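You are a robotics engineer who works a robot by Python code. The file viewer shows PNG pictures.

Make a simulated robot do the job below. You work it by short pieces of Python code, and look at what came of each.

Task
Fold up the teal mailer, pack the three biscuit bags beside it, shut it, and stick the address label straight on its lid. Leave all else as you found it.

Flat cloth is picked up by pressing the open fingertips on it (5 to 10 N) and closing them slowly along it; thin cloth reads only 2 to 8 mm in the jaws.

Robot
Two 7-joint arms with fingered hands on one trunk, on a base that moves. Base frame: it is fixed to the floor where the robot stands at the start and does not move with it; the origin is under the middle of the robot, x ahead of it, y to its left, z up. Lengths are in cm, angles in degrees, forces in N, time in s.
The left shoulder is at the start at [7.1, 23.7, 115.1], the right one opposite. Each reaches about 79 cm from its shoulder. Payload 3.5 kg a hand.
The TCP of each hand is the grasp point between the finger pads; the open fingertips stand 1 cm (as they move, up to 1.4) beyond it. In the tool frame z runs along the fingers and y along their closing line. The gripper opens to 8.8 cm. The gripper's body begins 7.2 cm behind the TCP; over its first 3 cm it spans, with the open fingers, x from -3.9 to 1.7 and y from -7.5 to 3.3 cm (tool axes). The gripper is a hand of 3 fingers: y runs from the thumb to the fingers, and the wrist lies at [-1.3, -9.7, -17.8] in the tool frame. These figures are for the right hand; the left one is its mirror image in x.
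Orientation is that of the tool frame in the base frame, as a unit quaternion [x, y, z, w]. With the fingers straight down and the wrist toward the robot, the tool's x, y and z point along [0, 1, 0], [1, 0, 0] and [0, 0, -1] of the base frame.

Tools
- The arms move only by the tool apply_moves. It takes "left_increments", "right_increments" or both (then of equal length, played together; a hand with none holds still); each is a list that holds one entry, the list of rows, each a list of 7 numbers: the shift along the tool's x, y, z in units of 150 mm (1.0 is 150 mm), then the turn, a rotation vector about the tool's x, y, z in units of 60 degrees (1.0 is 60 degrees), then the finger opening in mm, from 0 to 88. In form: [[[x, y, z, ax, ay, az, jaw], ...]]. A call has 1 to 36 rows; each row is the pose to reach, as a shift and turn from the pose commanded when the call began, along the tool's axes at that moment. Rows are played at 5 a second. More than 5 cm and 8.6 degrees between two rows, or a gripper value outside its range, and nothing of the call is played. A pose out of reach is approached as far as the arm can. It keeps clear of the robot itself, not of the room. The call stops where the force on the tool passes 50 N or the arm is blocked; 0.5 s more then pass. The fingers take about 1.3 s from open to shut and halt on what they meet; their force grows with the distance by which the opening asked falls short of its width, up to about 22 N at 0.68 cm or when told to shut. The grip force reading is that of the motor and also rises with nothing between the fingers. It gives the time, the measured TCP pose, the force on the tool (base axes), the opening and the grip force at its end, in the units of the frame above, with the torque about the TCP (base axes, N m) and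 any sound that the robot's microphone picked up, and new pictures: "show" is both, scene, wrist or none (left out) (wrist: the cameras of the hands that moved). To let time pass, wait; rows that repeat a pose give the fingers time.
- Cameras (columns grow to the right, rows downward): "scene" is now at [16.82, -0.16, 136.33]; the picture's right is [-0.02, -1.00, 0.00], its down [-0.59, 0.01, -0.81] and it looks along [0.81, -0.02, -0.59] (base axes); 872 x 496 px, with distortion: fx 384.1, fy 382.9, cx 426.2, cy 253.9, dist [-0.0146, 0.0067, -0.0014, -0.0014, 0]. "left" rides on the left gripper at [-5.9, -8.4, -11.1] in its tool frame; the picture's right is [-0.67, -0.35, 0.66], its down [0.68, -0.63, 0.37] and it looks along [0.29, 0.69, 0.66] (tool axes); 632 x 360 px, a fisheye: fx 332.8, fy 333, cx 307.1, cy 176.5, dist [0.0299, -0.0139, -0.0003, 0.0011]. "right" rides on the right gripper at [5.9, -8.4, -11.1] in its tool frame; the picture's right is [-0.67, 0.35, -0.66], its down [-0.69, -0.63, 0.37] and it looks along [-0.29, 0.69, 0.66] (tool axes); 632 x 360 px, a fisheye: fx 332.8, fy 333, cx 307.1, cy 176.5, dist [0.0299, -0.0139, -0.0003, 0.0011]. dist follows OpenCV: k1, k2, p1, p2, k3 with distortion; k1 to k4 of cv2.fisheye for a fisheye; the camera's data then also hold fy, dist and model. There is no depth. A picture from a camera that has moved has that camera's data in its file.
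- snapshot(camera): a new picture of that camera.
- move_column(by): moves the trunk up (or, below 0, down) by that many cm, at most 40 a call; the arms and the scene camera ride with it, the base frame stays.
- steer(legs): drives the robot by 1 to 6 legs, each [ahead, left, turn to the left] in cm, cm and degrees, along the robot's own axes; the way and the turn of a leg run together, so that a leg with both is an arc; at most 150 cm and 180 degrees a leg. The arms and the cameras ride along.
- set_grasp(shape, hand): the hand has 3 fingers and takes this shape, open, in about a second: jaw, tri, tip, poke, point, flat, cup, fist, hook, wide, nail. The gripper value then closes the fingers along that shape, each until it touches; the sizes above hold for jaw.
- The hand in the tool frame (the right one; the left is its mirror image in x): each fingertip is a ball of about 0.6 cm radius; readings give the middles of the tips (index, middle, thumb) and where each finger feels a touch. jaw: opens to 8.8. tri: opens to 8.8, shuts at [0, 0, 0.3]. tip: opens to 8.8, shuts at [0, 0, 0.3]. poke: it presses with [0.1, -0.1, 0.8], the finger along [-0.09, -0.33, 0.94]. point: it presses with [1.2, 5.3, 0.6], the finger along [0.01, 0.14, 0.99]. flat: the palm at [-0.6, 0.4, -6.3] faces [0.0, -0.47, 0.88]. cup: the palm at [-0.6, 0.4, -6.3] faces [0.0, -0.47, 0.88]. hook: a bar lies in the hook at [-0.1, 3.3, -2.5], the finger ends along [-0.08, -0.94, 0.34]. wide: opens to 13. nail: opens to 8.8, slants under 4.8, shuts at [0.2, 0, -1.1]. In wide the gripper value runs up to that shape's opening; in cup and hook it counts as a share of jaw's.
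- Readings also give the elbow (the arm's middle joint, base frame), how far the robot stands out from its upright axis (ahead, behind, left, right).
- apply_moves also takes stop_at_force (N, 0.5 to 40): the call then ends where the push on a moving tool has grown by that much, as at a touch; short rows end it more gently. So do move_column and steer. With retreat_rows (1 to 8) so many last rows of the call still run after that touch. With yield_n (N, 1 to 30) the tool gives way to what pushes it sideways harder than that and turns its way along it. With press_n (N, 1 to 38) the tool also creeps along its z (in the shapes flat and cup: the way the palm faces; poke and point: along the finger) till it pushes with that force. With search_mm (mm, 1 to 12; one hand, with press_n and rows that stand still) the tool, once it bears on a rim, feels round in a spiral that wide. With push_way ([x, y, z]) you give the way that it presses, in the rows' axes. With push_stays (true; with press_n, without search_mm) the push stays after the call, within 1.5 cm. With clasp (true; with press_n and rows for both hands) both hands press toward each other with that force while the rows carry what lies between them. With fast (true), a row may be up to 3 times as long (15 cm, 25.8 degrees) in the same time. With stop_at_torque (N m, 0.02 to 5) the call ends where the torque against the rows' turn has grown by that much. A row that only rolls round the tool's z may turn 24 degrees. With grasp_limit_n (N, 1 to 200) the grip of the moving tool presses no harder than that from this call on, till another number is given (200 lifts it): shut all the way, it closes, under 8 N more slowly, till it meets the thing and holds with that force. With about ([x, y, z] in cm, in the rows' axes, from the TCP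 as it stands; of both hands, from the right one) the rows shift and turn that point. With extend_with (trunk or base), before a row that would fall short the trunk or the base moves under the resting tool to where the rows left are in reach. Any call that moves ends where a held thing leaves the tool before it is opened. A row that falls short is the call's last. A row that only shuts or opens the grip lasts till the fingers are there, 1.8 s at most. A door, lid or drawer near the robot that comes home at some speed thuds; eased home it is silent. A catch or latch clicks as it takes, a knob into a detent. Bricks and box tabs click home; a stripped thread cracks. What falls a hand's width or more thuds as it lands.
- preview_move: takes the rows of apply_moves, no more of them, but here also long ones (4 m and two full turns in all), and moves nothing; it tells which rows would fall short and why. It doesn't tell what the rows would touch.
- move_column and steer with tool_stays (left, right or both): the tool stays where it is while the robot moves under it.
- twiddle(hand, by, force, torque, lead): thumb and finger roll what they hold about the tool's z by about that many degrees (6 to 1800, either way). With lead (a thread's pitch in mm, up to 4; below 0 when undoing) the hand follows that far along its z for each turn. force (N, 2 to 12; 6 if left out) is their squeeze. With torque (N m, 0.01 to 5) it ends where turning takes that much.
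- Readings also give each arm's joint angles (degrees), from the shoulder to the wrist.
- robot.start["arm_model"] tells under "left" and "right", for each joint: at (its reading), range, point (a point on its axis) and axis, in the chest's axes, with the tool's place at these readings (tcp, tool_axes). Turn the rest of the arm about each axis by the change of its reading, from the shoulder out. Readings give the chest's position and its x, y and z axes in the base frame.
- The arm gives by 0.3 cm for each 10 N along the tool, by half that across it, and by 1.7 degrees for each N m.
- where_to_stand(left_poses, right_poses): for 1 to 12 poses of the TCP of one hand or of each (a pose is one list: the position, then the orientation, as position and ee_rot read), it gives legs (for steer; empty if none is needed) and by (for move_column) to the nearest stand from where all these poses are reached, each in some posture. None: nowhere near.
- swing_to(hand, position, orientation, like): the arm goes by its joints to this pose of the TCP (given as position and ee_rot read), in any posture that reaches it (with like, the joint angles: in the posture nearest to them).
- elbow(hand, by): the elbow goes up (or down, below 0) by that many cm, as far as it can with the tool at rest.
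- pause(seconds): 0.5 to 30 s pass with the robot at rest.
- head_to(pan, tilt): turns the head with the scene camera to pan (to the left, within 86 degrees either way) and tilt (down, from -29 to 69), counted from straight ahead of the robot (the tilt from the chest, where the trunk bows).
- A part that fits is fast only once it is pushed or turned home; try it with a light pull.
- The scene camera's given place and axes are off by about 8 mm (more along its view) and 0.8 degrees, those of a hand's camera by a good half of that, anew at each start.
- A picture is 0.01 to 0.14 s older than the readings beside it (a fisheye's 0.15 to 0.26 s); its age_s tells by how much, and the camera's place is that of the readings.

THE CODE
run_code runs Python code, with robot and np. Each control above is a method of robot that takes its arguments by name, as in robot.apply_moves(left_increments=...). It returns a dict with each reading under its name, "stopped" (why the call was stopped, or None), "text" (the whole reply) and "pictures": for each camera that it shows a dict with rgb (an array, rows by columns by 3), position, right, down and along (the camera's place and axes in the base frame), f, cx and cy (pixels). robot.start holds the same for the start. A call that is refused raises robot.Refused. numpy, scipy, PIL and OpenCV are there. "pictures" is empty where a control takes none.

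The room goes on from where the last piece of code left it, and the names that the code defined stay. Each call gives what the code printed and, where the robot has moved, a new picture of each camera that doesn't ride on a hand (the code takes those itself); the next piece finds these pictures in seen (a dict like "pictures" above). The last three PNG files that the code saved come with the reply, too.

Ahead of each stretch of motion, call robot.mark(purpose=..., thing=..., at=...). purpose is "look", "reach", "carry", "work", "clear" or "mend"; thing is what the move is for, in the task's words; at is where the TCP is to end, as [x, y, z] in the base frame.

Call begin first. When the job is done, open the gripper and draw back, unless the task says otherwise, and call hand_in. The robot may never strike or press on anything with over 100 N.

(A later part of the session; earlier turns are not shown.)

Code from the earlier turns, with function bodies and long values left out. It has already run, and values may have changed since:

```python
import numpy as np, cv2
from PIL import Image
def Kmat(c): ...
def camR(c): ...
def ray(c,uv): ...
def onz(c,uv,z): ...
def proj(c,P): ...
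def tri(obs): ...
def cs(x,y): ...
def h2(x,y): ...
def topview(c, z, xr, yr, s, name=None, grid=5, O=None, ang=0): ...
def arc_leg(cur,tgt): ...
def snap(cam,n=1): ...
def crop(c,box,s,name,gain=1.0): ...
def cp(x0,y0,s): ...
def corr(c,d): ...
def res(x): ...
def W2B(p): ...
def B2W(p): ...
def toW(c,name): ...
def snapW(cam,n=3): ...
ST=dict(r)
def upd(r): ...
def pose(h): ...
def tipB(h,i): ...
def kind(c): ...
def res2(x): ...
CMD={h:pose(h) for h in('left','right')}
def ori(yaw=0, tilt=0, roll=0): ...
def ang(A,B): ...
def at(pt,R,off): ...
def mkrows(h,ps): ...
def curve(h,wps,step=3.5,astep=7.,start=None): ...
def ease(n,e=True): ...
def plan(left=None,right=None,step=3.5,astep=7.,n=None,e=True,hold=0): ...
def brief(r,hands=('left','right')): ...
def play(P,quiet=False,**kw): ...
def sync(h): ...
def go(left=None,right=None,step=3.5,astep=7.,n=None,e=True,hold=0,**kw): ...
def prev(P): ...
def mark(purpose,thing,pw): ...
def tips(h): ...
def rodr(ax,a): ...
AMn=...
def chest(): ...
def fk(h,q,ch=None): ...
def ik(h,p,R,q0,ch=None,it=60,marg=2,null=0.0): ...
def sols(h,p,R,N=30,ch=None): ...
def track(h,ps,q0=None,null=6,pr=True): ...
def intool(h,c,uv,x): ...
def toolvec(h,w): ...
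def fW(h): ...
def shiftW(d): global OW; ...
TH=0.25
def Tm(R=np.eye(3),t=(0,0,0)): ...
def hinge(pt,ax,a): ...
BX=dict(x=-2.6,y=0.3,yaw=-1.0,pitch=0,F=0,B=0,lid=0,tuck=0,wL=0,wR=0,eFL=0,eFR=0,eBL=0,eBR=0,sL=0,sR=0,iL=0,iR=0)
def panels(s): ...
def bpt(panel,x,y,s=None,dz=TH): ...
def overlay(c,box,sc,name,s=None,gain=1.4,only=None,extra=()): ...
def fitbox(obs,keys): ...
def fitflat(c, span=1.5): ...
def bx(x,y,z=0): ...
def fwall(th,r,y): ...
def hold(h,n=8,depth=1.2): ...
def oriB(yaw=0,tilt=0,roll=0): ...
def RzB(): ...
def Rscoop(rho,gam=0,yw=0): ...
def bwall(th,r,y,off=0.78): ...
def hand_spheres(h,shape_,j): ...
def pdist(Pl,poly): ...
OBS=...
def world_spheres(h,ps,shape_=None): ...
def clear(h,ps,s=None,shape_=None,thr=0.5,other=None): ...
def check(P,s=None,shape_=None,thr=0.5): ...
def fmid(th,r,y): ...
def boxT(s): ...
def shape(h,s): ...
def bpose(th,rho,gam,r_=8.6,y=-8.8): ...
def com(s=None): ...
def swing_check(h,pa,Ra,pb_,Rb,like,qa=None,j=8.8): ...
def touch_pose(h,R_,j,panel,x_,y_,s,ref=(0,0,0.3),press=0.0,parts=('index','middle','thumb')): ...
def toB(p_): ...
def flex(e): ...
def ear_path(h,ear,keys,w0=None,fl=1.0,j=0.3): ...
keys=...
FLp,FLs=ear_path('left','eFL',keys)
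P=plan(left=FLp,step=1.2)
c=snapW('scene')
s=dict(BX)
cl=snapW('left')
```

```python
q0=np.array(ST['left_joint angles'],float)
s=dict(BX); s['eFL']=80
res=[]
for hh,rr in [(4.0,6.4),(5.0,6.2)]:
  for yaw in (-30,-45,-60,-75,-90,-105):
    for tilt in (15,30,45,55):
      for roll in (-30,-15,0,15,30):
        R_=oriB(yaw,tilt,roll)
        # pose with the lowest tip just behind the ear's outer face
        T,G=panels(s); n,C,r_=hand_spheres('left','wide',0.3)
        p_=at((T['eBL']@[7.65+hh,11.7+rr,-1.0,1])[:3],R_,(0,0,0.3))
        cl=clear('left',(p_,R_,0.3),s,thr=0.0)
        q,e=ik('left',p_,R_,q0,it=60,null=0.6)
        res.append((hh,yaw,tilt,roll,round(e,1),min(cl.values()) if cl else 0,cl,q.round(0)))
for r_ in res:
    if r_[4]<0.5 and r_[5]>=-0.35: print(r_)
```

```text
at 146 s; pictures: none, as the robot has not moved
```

```python
for r_ in res:
    if r_[0]==5.0 and r_[3] in(-30,-15,0): print(r_[:6],{f'{a}-{b}':v for (a,b),v in r_[6].items()},r_[7])
```

```text
4. -54.]
(5.0, -30, 30, 0, np.float64(0.0), -0.8) {'index-eBL': -0.8, 'thumb-eBL': -0.7} [ 39.  40. -31.  71. 108. -33. -47.]
(5.0, -30, 45, -30, np.float64(2.2), -0.5) {'index-eBL': -0.5, 'thumb-eBL': -0.3} [ 59.  24. -21.   8. 162. -94. -69.]
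(5.0, -30, 45, -15, np.float64(0.0), -0.6) {'index-eBL': -0.6, 'thumb-eBL': -0.6} [ 42.  30. -18.  45. 147. -63. -74.]
(5.0, -30, 45, 0, np.float64(0.0), -0.8) {'index-eBL': -0.5, 'thumb-eBL': -0.8} [ 32.  29. -15.  65. 128. -41. -78.]
(5.0, -30, 55, -30, np.float64(3.5), -0.5) {'index-eBL': -0.5, 'thumb-eBL': -0.1} [  57.   22.  -10.    8.  162. -100.  -73.]
(5.0, -30, 55, -15, np.float64(0.0), -0.4) {'index-eBL': -0.4, 'thumb-eBL': -0.4} [ 45.  25. -11.  33. 157. -75. -85.]
(5.0, -30, 55, 0, np.float64(0.0), -0.6) {'index-eBL': -0.4, 'thumb-eBL': -0.6, 'camera-pL': -0.1, 'camera-iL': -0.1} [ 32.  22.  -6.  57. 141. -51. -93.]
(5.0, -45, 15, -30, np.float64(4.3), -0.4) {'index-eBL': -0.3, 'thumb-eBL': -0.4} [ 71.  26. -56.   8. 162. -97. -47.]
(5.0, -45, 15, -15, np.float64(0.0), -0.6) {'index-eBL': -0.5, 'thumb-eBL': -0.6} [ 64.  31. -39.  26. 137. -80. -51.]
(5.0, -45, 15, 0, np.float64(0.0), -0.6) {'index-eBL': -0.6, 'thumb-eBL': -0.6} [ 53.  39. -38.  58. 115. -57. -45.]
(5.0, -45, 30, -30, np.float64(5.1), -0.5) {'index-eBL': -0.5, 'thumb-eBL': -0.2} [  66.   26.  -41.    8.  162. -101.  -55.]
(5.0, -45, 30, -15, np.float64(0.1), -0.7) {'index-eBL': -0.7, 'thumb-eBL': -0.5} [ 65.  26. -27.  11. 147. -88. -67.]
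(5.0, -45, 30, 0, np.float64(0.0), -0.7) {'index-eBL': -0.7, 'thumb-eBL': -0.7} [ 46.  35. -27.  55. 128. -58. -64.]
(5.0, -45, 45, -30, np.float64(6.5), -0.5) {'index-eBL': -0.5} [  62.   24.  -25.    8.  162. -108.  -61.]
(5.0, -45, 45, -15, np.float64(2.1), -0.5) {'index-eBL': -0.5, 'thumb-eBL': -0.3} [ 61.  25. -26.   8. 162. -96. -76.]
(5.0, -45, 45, 0, np.float64(0.0), -0.6) {'index-eBL': -0.5, 'thumb-eBL': -0.6} [ 43.  29. -17.  44. 144. -67. -82.]
(5.0, -45, 55, -30, np.float64(7.7), -0.5) {'index-eBL': -0.5} [  59.   23.  -14.    8.  162. -114.  -64.]
(5.0, -45, 55, -15, np.float64(3.6), -0.4) {'index-eBL': -0.4, 'thumb-eBL': -0.1} [  58.   23.  -14.    8.  162. -102.  -79.]
(5.0, -45, 55, 0, np.float64(0.0), -0.4) {'index-eBL': -0.4, 'thumb-eBL': -0.4, 'camera-iL': -0.1} [ 46.  25. -10.  30. 156. -80. -91.]
(5.0, -60, 15, -30, np.float64(7.7), -0.4) {'index-eBL': -0.4, 'thumb-eBL': -0.2} [  72.   25.  -58.    8.  162. -109.  -47.]
(5.0, -60, 15, -15, np.float64(3.3), -0.6) {'index-eBL': -0.6, 'thumb-eBL': -0.5} [ 73.  25. -61.   8. 162. -96. -61.]
(5.0, -60, 15, 0, np.float64(0.0), -0.7) {'index-eBL': -0.7, 'thumb-eBL': -0.6} [ 61.  33. -37.  37. 130. -77. -61.]
(5.0, -60, 30, -30, np.float64(9.0), -0.6) {'index-eBL': -0.6} [  68.   25.  -44.    8.  162. -116.  -52.]
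(5.0, -60, 30, -15, np.float64(4.6), -0.7) {'index-eBL': -0.7, 'thumb-eBL': -0.2} [  68.   26.  -45.    8.  162. -102.  -67.]
(5.0, -60, 30, 0, np.float64(0.0), -0.6) {'index-eBL': -0.6, 'thumb-eBL': -0.5} [ 61.  28. -28.  21. 144. -86. -76.]
(5.0, -60, 45, -30, np.float64(10.8), -0.5) {'index-eBL': -0.5} [  64.   24.  -28.    8.  162. -124.  -53.]
(5.0, -60, 45, -15, np.float64(6.4), -0.5) {'index-eBL': -0.5} [  63.   25.  -29.    8.  162. -110.  -70.]
(5.0, -60, 45, 0, np.float64(2.2), -0.4) {'index-eBL': -0.4, 'thumb-eBL': -0.2} [ 62.  25. -27.   8. 162. -98. -85.]
(5.0, -60, 55, -30, np.float64(12.0), -0.5) {'index-eBL': -0.5} [  62.   23.  -17.    8.  162. -131.  -53.]
(5.0, -60, 55, -15, np.float64(7.8), -0.5) {'index-eBL': -0.5} [  61.   23.  -17.    8.  162. -116.  -70.]
(5.0, -60, 55, 0, np.float64(3.8), -0.3) {'index-eBL': -0.3, 'thumb-eBL': -0.0} [  59.   23.  -15.    8.  162. -105.  -86.]
(5.0, -75, 15, -30, np.float64(10.8), -0.6) {'index-eBL': -0.6} [  74.   24.  -61.    8.  162. -123.  -47.]
(5.0, -75, 15, -15, np.float64(6.4), -0.8) {'index-eBL': -0.8, 'thumb-eBL': -0.3} [  74.   24.  -63.    8.  162. -109.  -63.]
(5.0, -75, 15, 0, np.float64(2.2), -0.7) {'index-eBL': -0.7, 'thumb-eBL': -0.5} [ 74.  25. -56.   8. 157. -97. -78.]
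(5.0, -75, 30, -30, np.float64(12.7), -0.7) {'index-eBL': -0.7} [  71.   24.  -46.    8.  162. -132.  -47.]
(5.0, -75, 30, -15, np.float64(8.3), -0.6) {'index-eBL': -0.6} [  70.   25.  -48.    8.  162. -117.  -64.]
(5.0, -75, 30, 0, np.float64(4.1), -0.5) {'index-eBL': -0.5, 'thumb-eBL': -0.2} [  69.   26.  -46.    8.  162. -104.  -80.]
(5.0, -75, 45, -30, np.float64(14.8), -0.5) {'index-eBL': -0.5} [  67.   24.  -26.    8.  162. -145.  -41.]
(5.0, -75, 45, -15, np.float64(10.6), -0.5) {'index-eBL': -0.5} [  66.   24.  -31.    8.  162. -126.  -62.]
(5.0, -75, 45, 0, np.float64(6.5), -0.4) {'index-eBL': -0.4} [  64.   25.  -30.    8.  162. -113.  -79.]
(5.0, -75, 55, -30, np.float64(15.1), -0.5) {'index-eBL': -0.5, 'wrist-table': -0.4} [  65.   20.   16.    8.  159. -162.  -21.]
(5.0, -75, 55, -15, np.float64(12.0), -0.5) {'index-eBL': -0.5} [  63.   24.  -19.    8.  162. -134.  -59.]
(5.0, -75, 55, 0, np.float64(8.0), -0.4) {'index-eBL': -0.4} [  61.   24.  -18.    8.  162. -120.  -76.]
(5.0, -90, 15, -30, np.float64(13.2), -0.7) {'middle-wL': -0.7, 'palm-wL': -0.1, 'index-eBL': -0.7} [  77.   22.  -62.    8.  162. -137.  -46.]
(5.0, -90, 15, -15, np.float64(9.1), -0.7) {'index-eBL': -0.7, 'thumb-eBL': -0.0} [  76.   23.  -65.    8.  162. -121.  -65.]
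(5.0, -90, 15, 0, np.float64(5.1), -0.5) {'index-eBL': -0.5, 'middle-eBL': -0.1, 'thumb-eBL': -0.3} [  75.   24.  -64.    8.  162. -109.  -81.]
(5.0, -90, 30, -30, np.float64(15.4), -0.7) {'index-eBL': -0.7} [  73.   22.  -36.    8.  162. -155.  -34.]
(5.0, -90, 30, -15, np.float64(11.7), -0.6) {'index-eBL': -0.6} [  72.   24.  -49.    8.  162. -132.  -61.]
(5.0, -90, 30, 0, np.float64(7.8), -0.4) {'index-eBL': -0.4, 'middle-eBL': -0.1} [  71.   25.  -49.    8.  162. -119.  -78.]
(5.0, -90, 45, -30, np.float64(19.5), -0.5) {'index-eBL': -0.5} [  68.   19.   20.    8.  161. -162.    4.]
(5.0, -90, 45, -15, np.float64(14.3), -0.5) {'index-eBL': -0.5} [  69.   24.  -27.    8.  162. -148.  -50.]
(5.0, -90, 45, 0, np.float64(10.5), -0.4) {'index-eBL': -0.4} [  67.   25.  -32.    8.  162. -130.  -71.]
(5.0, -90, 55, -30, np.float64(20.7), -1.1) {'index-eBL': -0.5, 'wrist-table': -1.1} [  66.   19.   27.    8.  162. -162.   10.]
(5.0, -90, 55, -15, np.float64(16.0), -0.5) {'index-eBL': -0.5} [  66.   20.   25.    8.  159. -162.  -20.]
(5.0, -90, 55, 0, np.float64(12.2), -0.4) {'index-eBL': -0.4} [  64.   24.  -19.    8.  162. -138.  -64.]
(5.0, -105, 15, -30, np.float64(14.8), -0.7) {'middle-wL': -0.7, 'palm-wL': -0.6, 'index-eBL': -0.7, 'middle-eBL': -0.1} [  78.   19.  -52.    8.  161. -157.  -39.]
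(5.0, -105, 15, -15, np.float64(11.3), -0.5) {'index-eBL': -0.5, 'middle-eBL': -0.3} [  78.   21.  -67.    8.  162. -133.  -66.]
(5.0, -105, 15, 0, np.float64(7.8), -0.4) {'index-eBL': -0.4, 'middle-eBL': -0.4, 'thumb-eBL': -0.0} [  76.   23.  -66.    8.  162. -121.  -83.]
(5.0, -105, 30, -30, np.float64(21.2), -0.7) {'middle-wL': -0.5, 'index-eBL': -0.7} [  73.   17.    0.    8.  161. -162.    7.]
(5.0, -105, 30, -15, np.float64(14.2), -0.5) {'index-eBL': -0.5, 'middle-eBL': -0.2} [  75.   22.  -40.    8.  162. -155.  -50.]
(5.0, -105, 30, 0, np.float64(11.1), -0.4) {'index-eBL': -0.4, 'middle-eBL': -0.4} [  73.   24.  -50.    8.  162. -134.  -74.]
(5.0, -105, 45, -30, np.float64(23.7), -0.5) {'index-eBL': -0.5} [  69.   18.    8.    8.  162. -162.   16.]
(5.0, -105, 45, -15, np.float64(19.5), -0.5) {'index-eBL': -0.5, 'middle-eBL': -0.1} [  69.   19.   16.    8.  161. -162.   -5.]
(5.0, -105, 45, 0, np.float64(13.9), -0.5) {'index-eBL': -0.5, 'middle-eBL': -0.1} [  69.   23.  -22.    8.  162. -154.  -56.]
(5.0, -105, 55, -30, np.float64(25.5), -1.1) {'index-eBL': -0.5, 'wrist-table': -1.1} [  67.   18.   14.    8.  162. -162.   23.]
(5.0, -105, 55, -15, np.float64(21.0), -0.5) {'index-eBL': -0.5} [  67.   19.   22.    8.  162. -162.    3.]
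(5.0, -105, 55, 0, np.float64(16.8), -0.5) {'index-eBL': -0.5} [  66.   20.   27.    8.  160. -162.  -22.]
at 146 s; pictures: none, as the robot has not moved
```

```python
from scipy.optimize import minimize
def earsim(h,ps,ear,s0,B0,Gq,k=0.003,pr=2,shape_=None):
    w=ear[1]; s=dict(s0); out=[]; emax=s[ear]
    for i in range(len(ps)*3-2):
        a_,b_=ps[i//3],ps[min(i//3+1,len(ps)-1)]; t=(i%3)/3
        p_=(a_[0]*(1-t)+b_[0]*t,a_[1],a_[2])
        n,C,r_=world_spheres(h,p_,shape_)
        m=np.array([q in('index','middle','thumb','palm','thenar') for q in n]); C=C[m]; r_=r_[m]
        # densify fingers
        C=np.r_[C,(C[:-1]+C[1:])[np.linalg.norm(np.diff(C,axis=0),axis=1)<2.5]/2]; r_=np.r_[r_,np.full(len(C)-len(r_),0.7)]
        def E(x):
            s2=dict(s); s2[w]=x[0]; s2[ear]=x[1]; T,G=panels(s2)
            pen=sum((np.minimum(0,pdist((C-T[q][:3,3])@T[q][:3,:3],G[q])-r_)**2).sum() for q in (ear,w))
            return 0.5*k*(x[0]-B0)**2+Gq*57.3*np.sin(np.radians(x[0]))+(0.085 if x[1]<25 else 0.06)*abs(x[1])+60*pen
        so=minimize(E,[s[w],s[ear]],method='Nelder-Mead',options=dict(initial_simplex=np.array([[s[w],s[ear]],[s[w]+1.5,s[ear]],[s[w],s[ear]+1.5]]),xatol=.3,fatol=1e-3))
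        s[w],s[ear]=so.x
        if i%3==0: out.append(dict(s))
    print([(i,toB(ps[i][0]).round(1).tolist(),round(o[w]),round(o[ear])) for i,o in enumerate(out) if i%pr==0 or i==len(out)-1])
    return out
A1=[(bx(-4.2,8.2,6.5),oriB(-95,16)),(bx(0,12,10.5),oriB(-75,18)),(bx(8,18,9.5),oriB(-55,22)),(bx(13.6,19.2,5.5),oriB(-48,24)),(bx(14.0,18.5,2.3),oriB(-48,24))]
A2=[(bx(10.5,18.2,2.3),oriB(-52,24)),(bx(7.2,17.8,2.6),oriB(-56,22)),(bx(4.8,16.0,3.6),oriB(-56,20)),(bx(4.2,13,4.8),oriB(-50,18)),(bx(5.0,10,5.2),oriB(-42,18)),(bx(6.8,7.6,4.7),oriB(-35,20)),(bx(8.6,6.4,3.7),oriB(-30,22))]
P=plan(left=A1+A2,step=1.8)
s=dict(BX); s['eFL']=80; s['F']=72
S=earsim('left',P['left'][8:],'eBL',s,55,0.054,pr=1)
check(P,[s]*8+S); track('left',P['left']); prev(P);
```

```text
[(0, [3.4, 15.1, 10.3], 42, 0), (1, [4.8, 16.3, 10.1], 42, 0), (2, [6.3, 17.3, 9.8], 42, 0), (3, [7.8, 17.9, 9.5], 42, 0), (4, [9.4, 18.4, 9.0], 42, 0), (5, [11.2, 18.8, 8.1], 42, 0), (6, [12.8, 19.1, 6.9], 42, 0), (7, [13.6, 19.2, 5.6], 42, 0), (8, [13.8, 18.8, 3.6], 42, 0), (9, [14.0, 18.5, 2.3], 42, 0), (10, [12.5, 18.4, 2.3], 48, 0), (11, [10.4, 18.2, 2.3], 72, 0), (12, [8.6, 18.0, 2.4], 82, 9), (13, [6.9, 17.7, 2.7], 66, 42), (14, [5.4, 16.7, 3.2], 63, 60), (15, [4.5, 15.5, 3.9], 39, 75), (16, [4.1, 13.8, 4.6], 41, 89), (17, [4.4, 12.1, 5.0], 40, 103), (18, [4.9, 10.4, 5.2], 39, 119), (19, [5.6, 8.8, 5.1], 37, 133), (20, [6.9, 7.5, 4.7], 32, 147), (21, [8.0, 6.7, 4.1], 30, 158), (22, [8.6, 6.4, 3.7], 26, 163)]
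left 31 rows; near: {'index-eBL': [0.0, 18, 30], 'thumb-eBL': [0.0, 18, 30], 'middle-eBL': [0.0, 23, 30]}
left maxerr 0.0 qend [ 34.  28. -27.  92.  61. -50.  -0.] min [ 34.  28. -45.  40.  61. -91. -62.] max [ 54.  51. -19.  95. 139. -50.  -0.] elbow [-35.  33.  13.]
every row is in reach
left fingertips at the last pose, as now bent (base frame): [[92.9, 48.7, 81.5], [94.2, 49.3, 81.6], [92.8, 50.2, 81.0]]
at 146 s; pictures: scene
```

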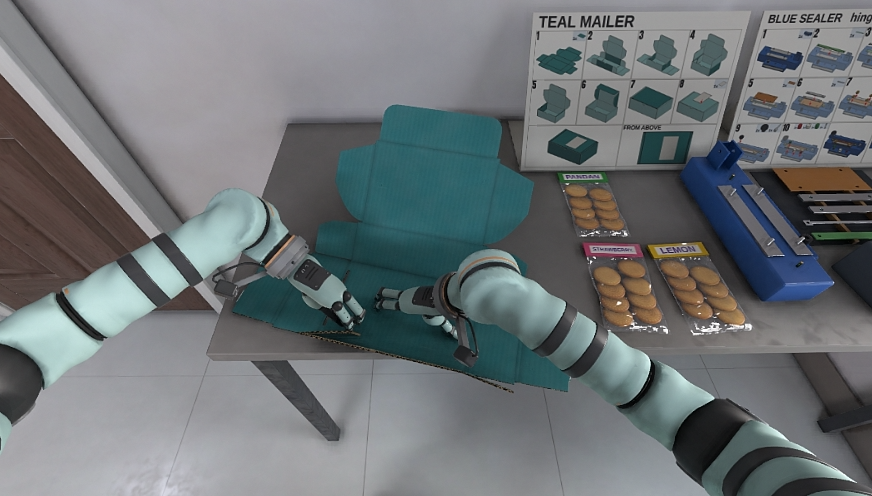

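```python
A1=[(bx(-4.2,8.2,6.5),oriB(-95,16)),(bx(0,12,10.5),oriB(-75,18)),(bx(8,18,9.3),oriB(-58,20)),(bx(13.6,19.0,5.5),oriB(-52,20,-4)),(bx(14.2,18.3,1.7),oriB(-52,20,-4))]
P=plan(left=A1,step=2.8)
check(P,s,thr=0.7); track('left',P['left']); r=prev(P)
if 'every row is in reach' in r['text']:
    mark('reach','teal mailer: back left ear',A1[-1][0])
    r=play(P)
    c=snapW('scene'); overlay(c,(200,160,560,420),3,'ov.png',s)
    cl=snapW('left'); overlay(cl,(0,0,632,360),2,'l.png',s)
```

```text
left 13 rows; near: {'thumb-table': [0.7, 12, 12]}
left maxerr 0.2 qend [ 68.  24. -23.  11. 127. -81. -71.] min [ 46.  24. -45.  11. 127. -91. -71.] max [ 68.  52. -23.  89. 139. -75. -44.] elbow [-23.  26.  26.]
every row is in reach
left fingertips at the last pose, as now bent (base frame): [[103.9, 55.6, 79.5], [105.3, 55.6, 79.5], [104.3, 57.1, 79.0]]
t 149.1 stopped: None
  left W [ 7.48 15.95  1.48] err [-0.1  -0.07 -0.22] 0.2 F [-0.4 -0.   0.1] T [-0.03 -0.01  0.01] open 0.22 grip 0.1 q [67, 25, -31, 15, 134, -79, -70]
   right_still pressing with : 22
   right_touch : [None, [-0.64, 7.5, -0.58], [0.07, -7.08, -0.9]]
   left joints allow a turn about the tool's z of : [0.0, 0.0]
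   stops so far : 1, the hardest at 51 N
at 149 s; pictures: scene, ov.png, l.png
```

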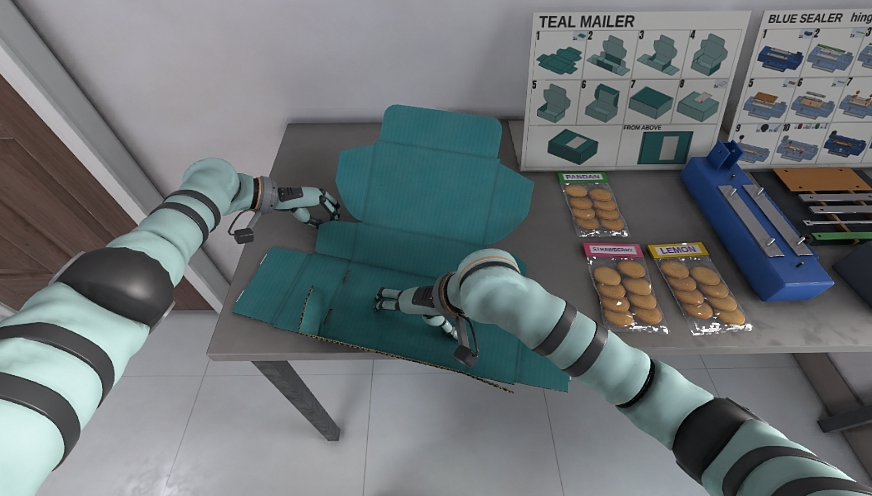

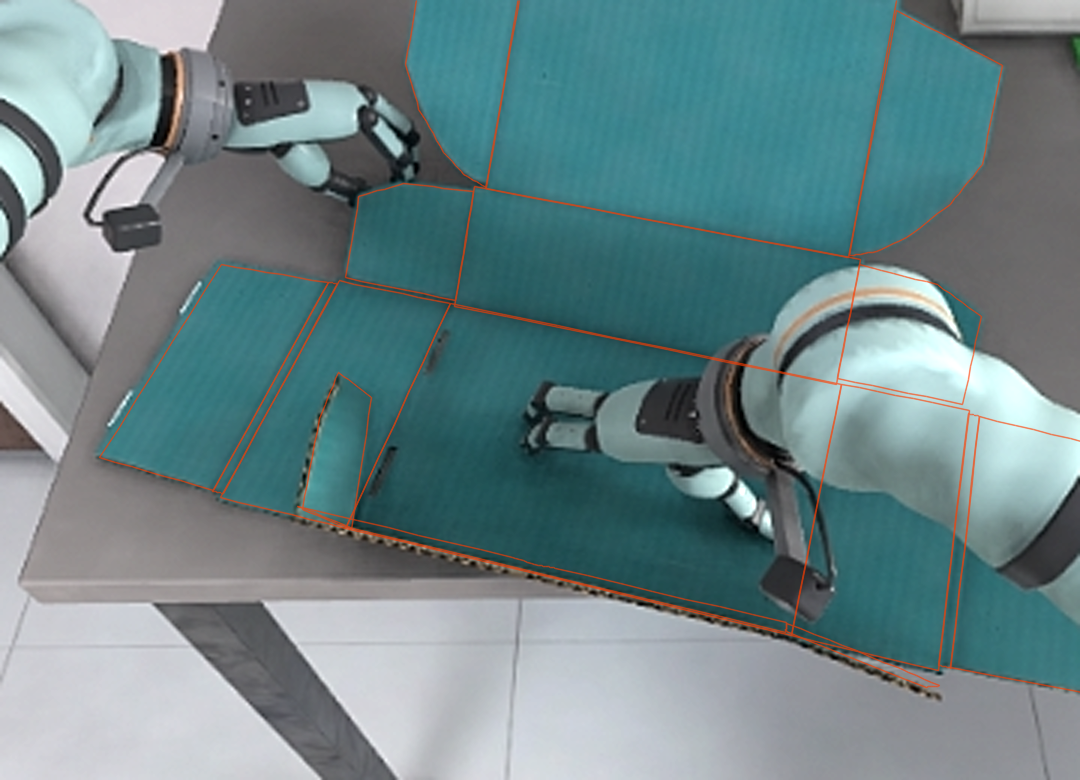

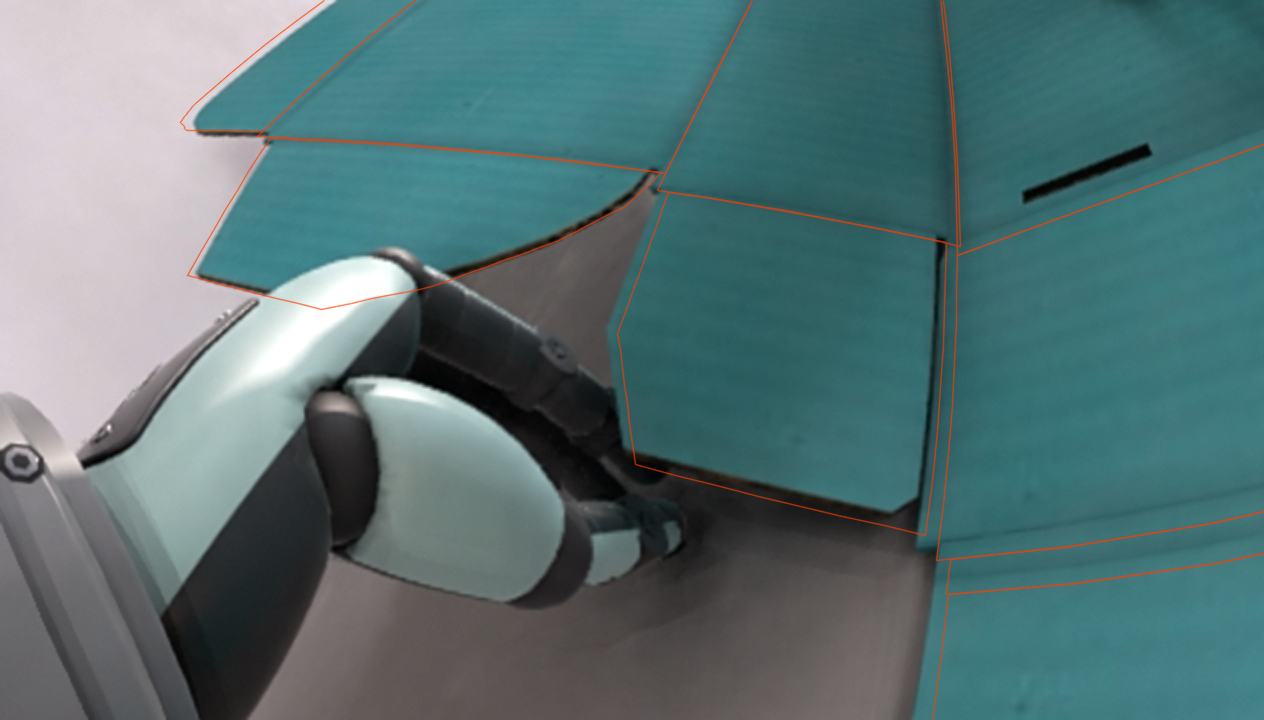

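```python
BX['eFL']=80; BX['F']=66; s=dict(BX)
A2=[(bx(13.0,17.9,1.7),oriB(-53,20,-4)),(bx(11.6,17.8,2.7),oriB(-55,20,-4)),(bx(10.0,17.9,3.1),oriB(-57,20,-4)),(bx(7.2,17.7,3.0),oriB(-58,20,-2)),(bx(4.8,16.0,3.7),oriB(-56,19)),(bx(4.2,13,4.8),oriB(-50,18))]
A3=[(bx(5.0,10,5.2),oriB(-42,18)),(bx(6.8,7.6,4.7),oriB(-35,20)),(bx(8.6,6.4,3.7),oriB(-30,22))]
P=plan(left=A2,step=1.3)
S=earsim('left',P['left'],'eBL',s,55,0.054,pr=1); check(P,S)
mark('work','teal mailer: back left ear',A3[-1][0])
r=play(P,stop_at_force=8)
c=snapW('scene'); overlay(c,(200,100,560,360),3,'ov.png',S[-1])
cl=snapW('left'); overlay(cl,(0,0,632,360),2,'l.png',S[-1])
```

```text
[(0, [13.6, 18.1, 1.7], 42, 0), (1, [12.7, 17.8, 1.8], 47, 0), (2, [11.6, 17.8, 2.7], 62, 0), (3, [10.4, 17.9, 3.1], 68, 4), (4, [9.1, 17.9, 3.1], 78, 7), (5, [7.8, 17.8, 3.0], 84, 15), (6, [6.5, 17.4, 3.1], 59, 50), (7, [5.4, 16.7, 3.4], 60, 61), (8, [4.7, 15.8, 3.8], 37, 72), (9, [4.3, 14.8, 4.2], 41, 81), (10, [4.2, 13.6, 4.6], 41, 90), (11, [4.2, 13.0, 4.8], 40, 95)]
left 12 rows; near: {'thumb-eBL': [0.0, 0, 5], 'index-eBL': [0.0, 1, 11], 'middle-eBL': [0.0, 8, 11]}
t 155.2 stopped: None
  left W [-3.49 13.03  4.72] err [-0.05 -0.4  -0.08] 0.3 F [-0.5  0.7 -0.5] T [-0.04  0.04  0.02] open 0.12 grip 0.2 q [42, 51, -41, 90, 109, -48, -34]
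   left_touch : [None, [0.62, 3.79, -2.36], None]
   right_still pressing with : 22
   right_touch : [None, [-0.61, 7.52, -0.54], [0.17, -7.1, -0.86]]
   left joints allow a turn about the tool's z of : [210.0, -20.0]
   stops so far : 1, the hardest at 51 N
at 155 s; pictures: scene, ov.png, l.png
```

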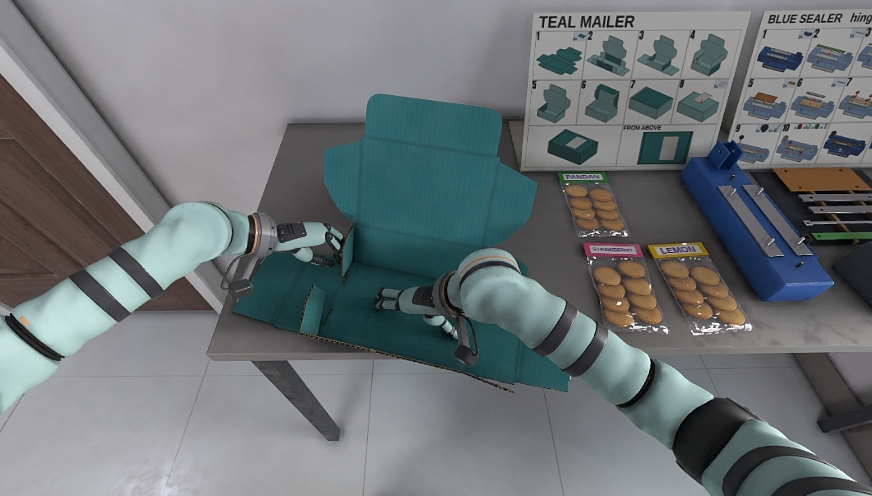

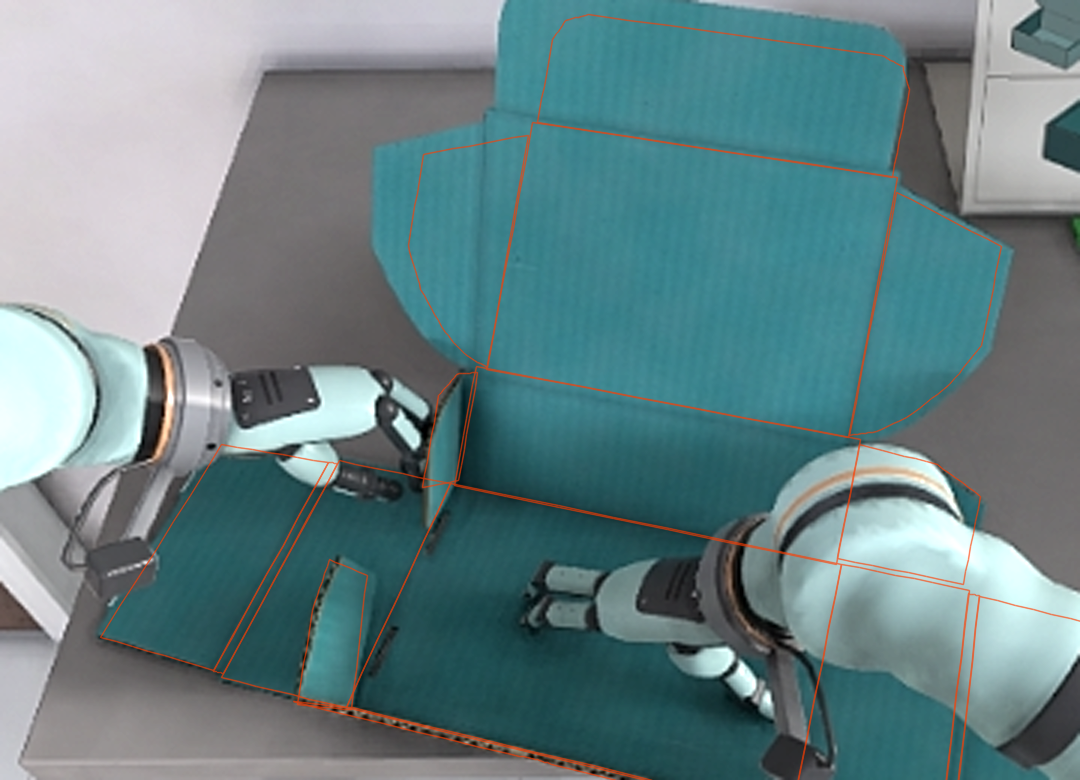

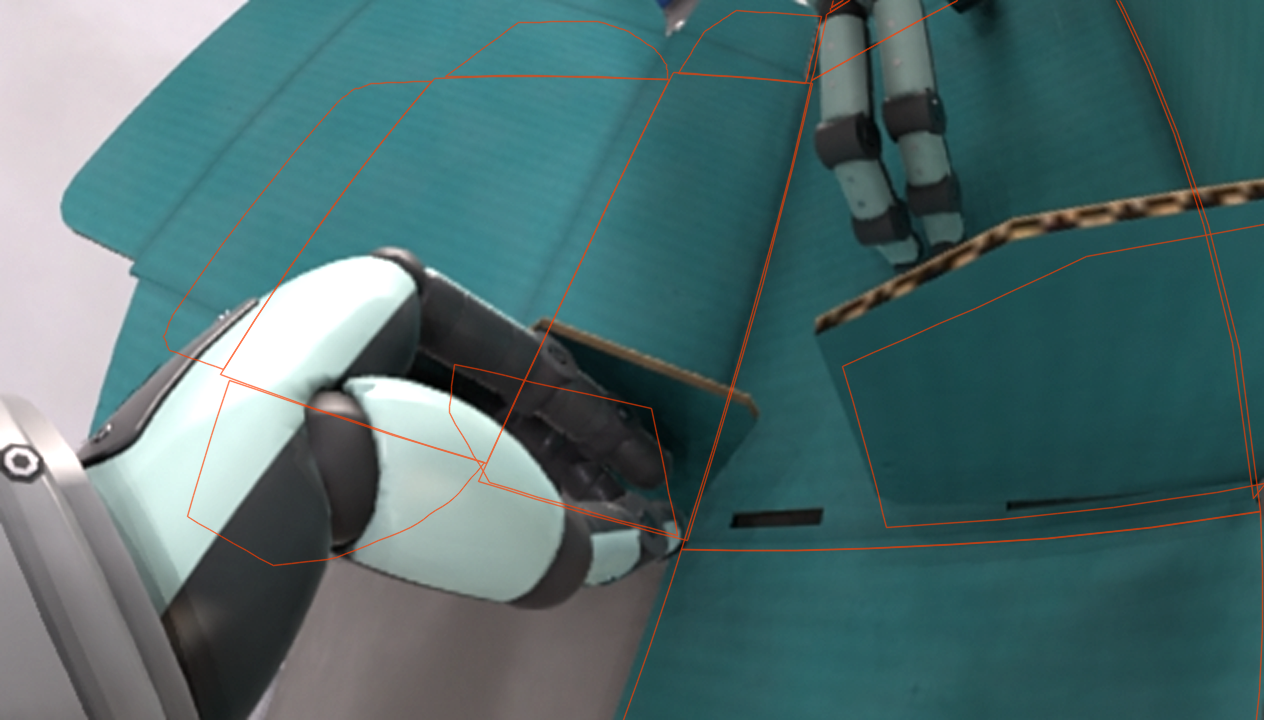

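```python
sync('left')
A3=[(bx(4.6,10,5.0),oriB(-42,18)),(bx(6.2,7.7,4.6),oriB(-35,20)),(bx(8.0,6.6,3.8),oriB(-30,22))]
P=plan(left=A3,step=1.4)
s=dict(BX); s['B']=56; s['eBL']=90
S=earsim('left',P['left'],'eBL',s,55,0.054,pr=1); check(P,S)
r=play(P,stop_at_force=6)
c=snapW('scene'); overlay(c,(200,100,560,360),3,'ov.png',S[-1])
cl=snapW('left'); overlay(cl,(0,0,632,360),2,'l.png',S[-1])
```

```text
[(0, [4.2, 12.0, 4.8], 42, 0), (1, [4.4, 10.7, 5.0], 42, 0), (2, [4.8, 9.5, 5.0], 42, 0), (3, [5.6, 8.4, 4.8], 42, 0), (4, [6.4, 7.5, 4.5], 42, 0), (5, [7.5, 6.8, 4.1], 42, 0), (6, [8.0, 6.6, 3.8], 42, 0)]
left 7 rows; near: {}
t 159.5 stopped: None
  left W [-1.39  6.52  3.77] err [-0.    0.24 -0.03] 0.4 F [-0.1 -0.1  1. ] T [ 0.   -0.01  0.04] open 0.19 grip 0.2 q [39, 40, -41, 95, 59, -39, 11]
   left_touch : [[-0.21, 0.89, 1.06], None, None]
   right_still pressing with : 22
   right_touch : [None, [-0.54, 7.45, -0.57], [0.03, -7.11, -0.88]]
   left joints allow a turn about the tool's z of : [10.0, -80.0]
   stops so far : 1, the hardest at 51 N
at 160 s; pictures: scene, ov.png, l.png
```

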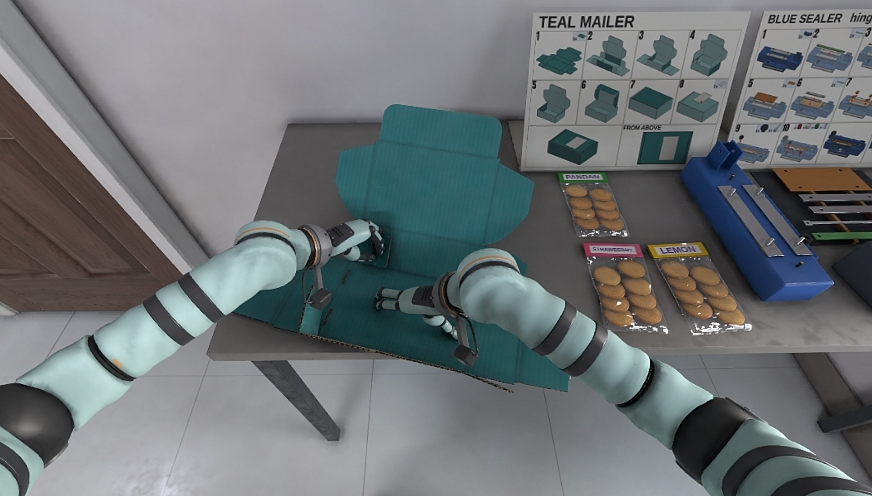

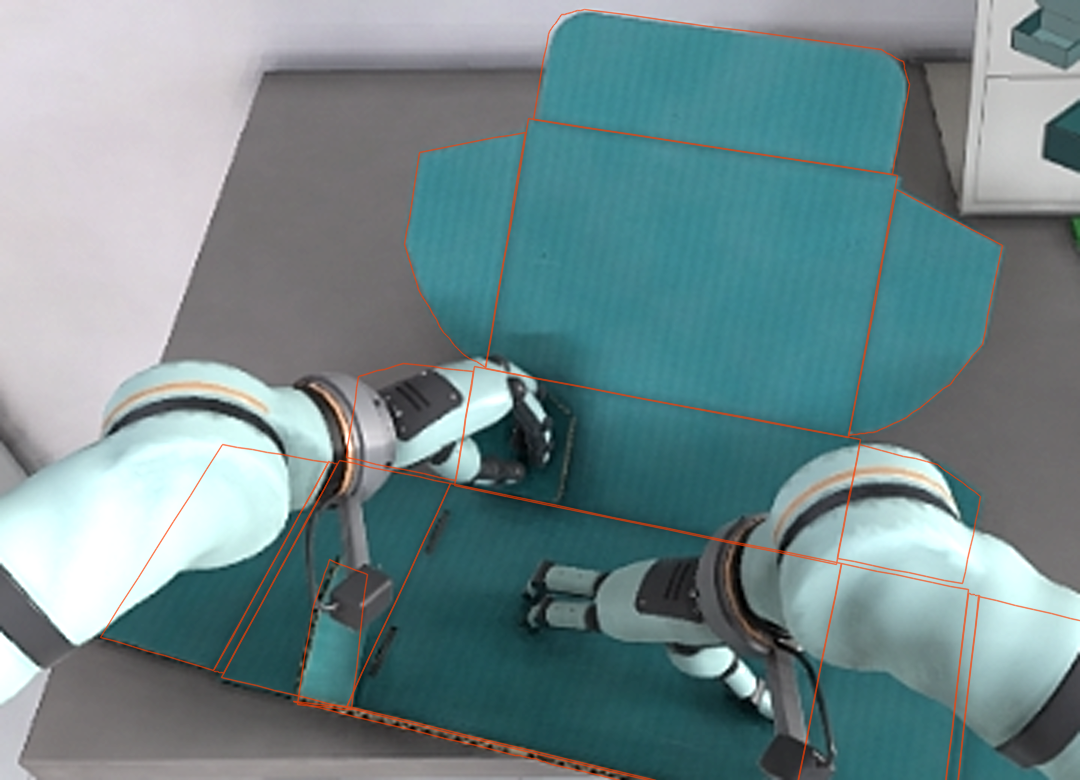

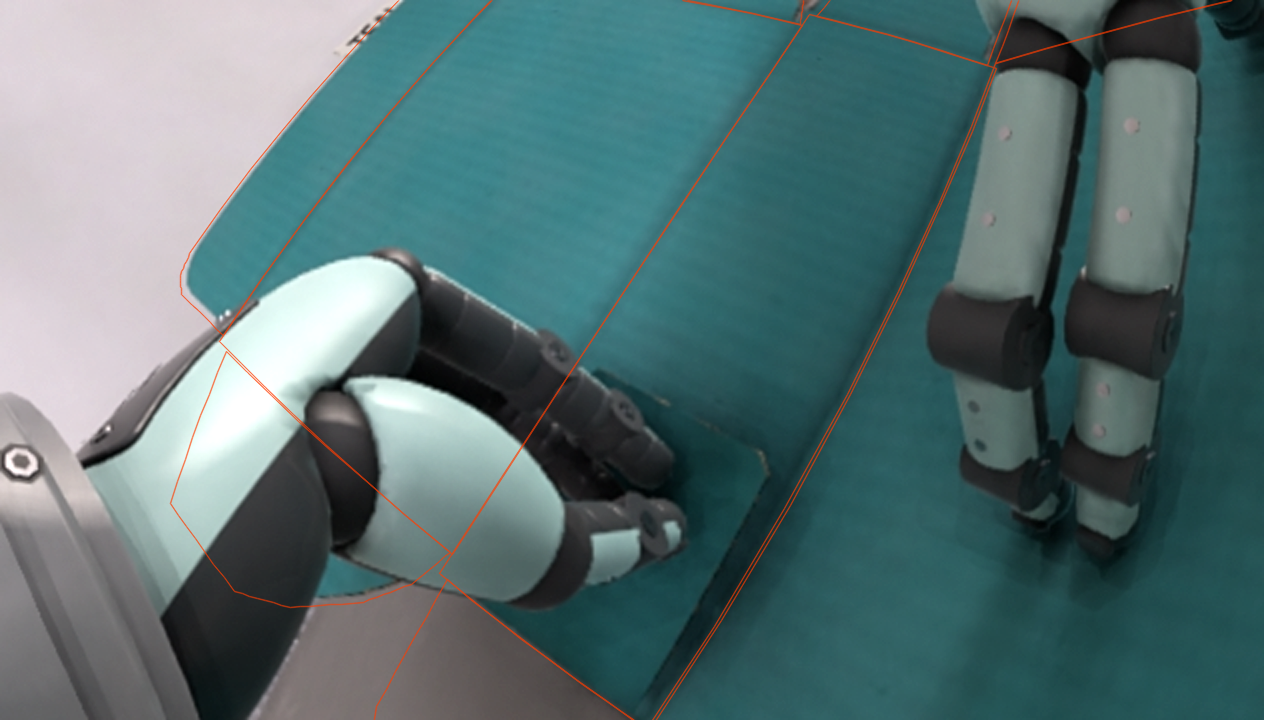

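```python
s=dict(BX); s['eBL']=166; s['B']=41
overlay(cl,(0,0,632,360),2,'l.png',s)
BX['eBL']=83; s=dict(BX)
AP=np.array([0.5,-1.3,-7.0])
def earpt(B,hh,rr,e=83):
    s2=dict(BX); s2['B']=B; s2['eBL']=e; return bpt('eBL',7.65+hh,11.7+rr,s2,TH/2)
for B in (41,50,60,70,80,90,93): print(B,toB(earpt(B,5.45,7.2)).round(2),toB(earpt(B,6.75,4.5)).round(2),toB(earpt(B,0.35,6.6)).round(2))
Rl=oriB(-82,0,0)
pre=at(bx(7.4,12.3,10.3),Rl,AP)
C1=[(bx(6.0,7.0,6.3),oriB(-38,19),0.3),(bx(5.0,9.0,10.0),oriB(-55,12),3.0),(bx(6.4,10.8,10.8),oriB(-74,4),9.0),(pre+[0,0,3.5],Rl,12.5),(pre,Rl,13.0)]
P=plan(left=C1,step=2.5)
check(P,s,thr=0.8); track('left',P['left']); prev(P); print(toB(pre))
```

```text
41 [ 7.07 12.58  9.09] [ 9.81 12.25  7.92] [ 3.62 12.5   5.3 ]
50 [ 5.68 12.58  8.89] [ 8.57 12.25  8.17] [ 2.86 12.5   4.6 ]
60 [ 4.19 12.58  8.42] [ 7.16 12.25  8.2 ] [ 2.15 12.5   3.7 ]
70 [ 2.8  12.58  7.69] [ 5.76 12.25  8.  ] [ 1.61 12.5   2.69]
80 [ 1.56 12.58  6.73] [ 4.42 12.25  7.55] [ 1.26 12.5   1.61]
90 [ 0.5  12.58  5.58] [ 3.18 12.25  6.88] [ 1.1  12.5   0.48]
93 [ 0.23 12.58  5.19] [ 2.84 12.25  6.63] [ 1.09 12.5   0.13]
left 13 rows; near: {'thenar-eBL': [0.5, 12, 12]}
left maxerr 0.0 qend [ 63.  35. -49.  59. 123. -86. -49.] min [ 41.  35. -50.  59.  64. -87. -49.] max [ 65.  52. -42.  98. 127. -40.   9.] elbow [-25.  32.  25.]
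every row is in reach
left fingertips at the last pose, as now bent (base frame): [[93.7, 54.2, 80.9], [95.1, 53.5, 80.9], [94.8, 55.3, 80.9]]
[ 7.085791   10.94306496  3.3       ]
at 160 s; pictures: scene, l.png
```

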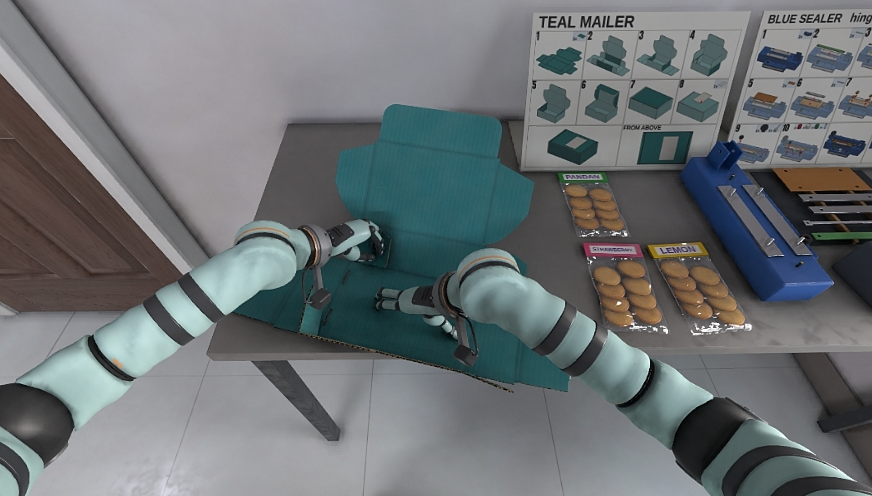

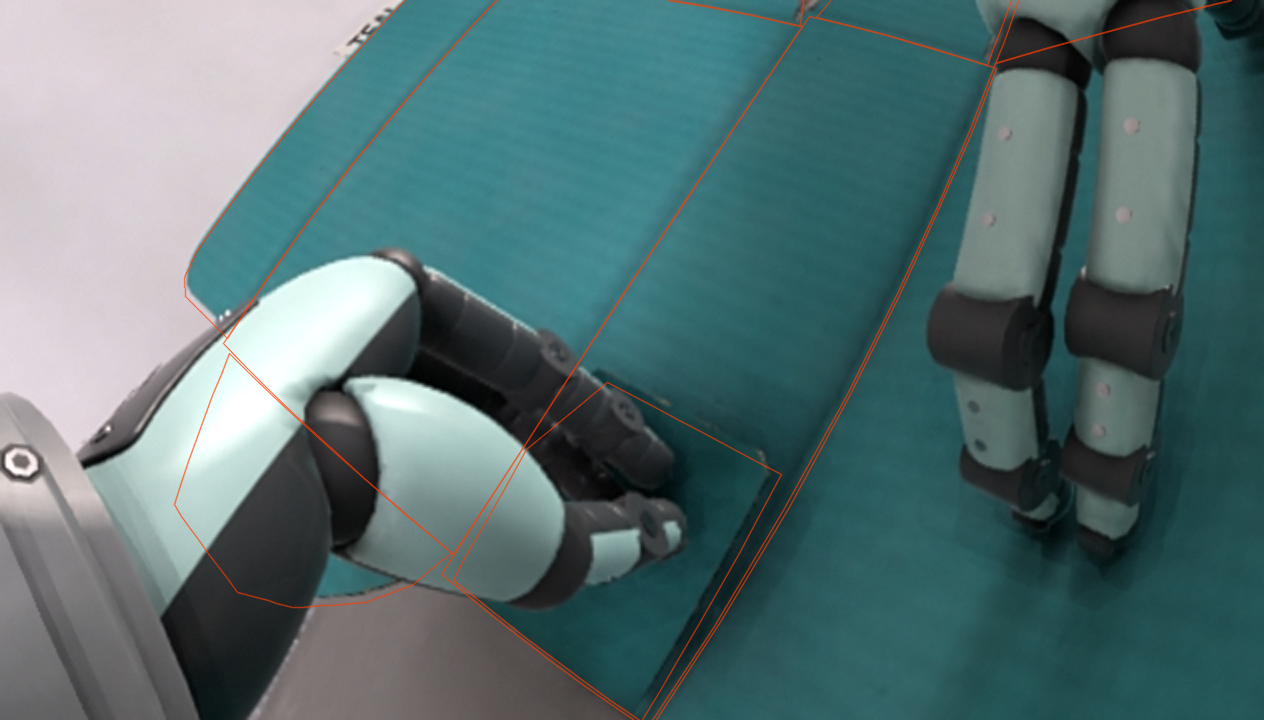

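```python
pre=at(bx(7.4,12.6,10.7),Rl,AP)
C1=[(bx(6.0,7.0,6.5),oriB(-38,19),0.3),(bx(5.0,9.0,10.4),oriB(-55,12),3.0),(bx(6.4,10.8,10.8),oriB(-74,4),9.0),(pre+[0,0,3.2],Rl,12.5),(pre,Rl,13.0)]
P=plan(left=C1,step=2.5,hold=1)
mark('reach','teal mailer: back left ear, to stand the back wall up',pre)
r=play(P)
c=snapW('scene'); overlay(c,(200,100,560,360),3,'ov.png')
cl=snapW('left'); overlay(cl,(0,0,632,360),2,'l.png')
cr=snapW('right'); overlay(cr,(0,0,632,360),2,'r.png')
```

```text
t 162.8 stopped: None
  left W [-1.1  11.33  3.61] err [-0.01  0.33 -0.09] 0.3 F [-0.2 -0.5  0.8] T [ 0.01 -0.02 -0.03] open 10.83 grip 0.0 q [63, 37, -51, 60, 125, -85, -49]
   right_still pressing with : 22
   right_touch : [None, [-0.56, 7.56, -0.66], [0.05, -7.0, -0.89]]
   left joints allow a turn about the tool's z of : [30.0, -200.0]
   stops so far : 1, the hardest at 51 N
at 163 s; pictures: scene, ov.png, l.png, r.png
```

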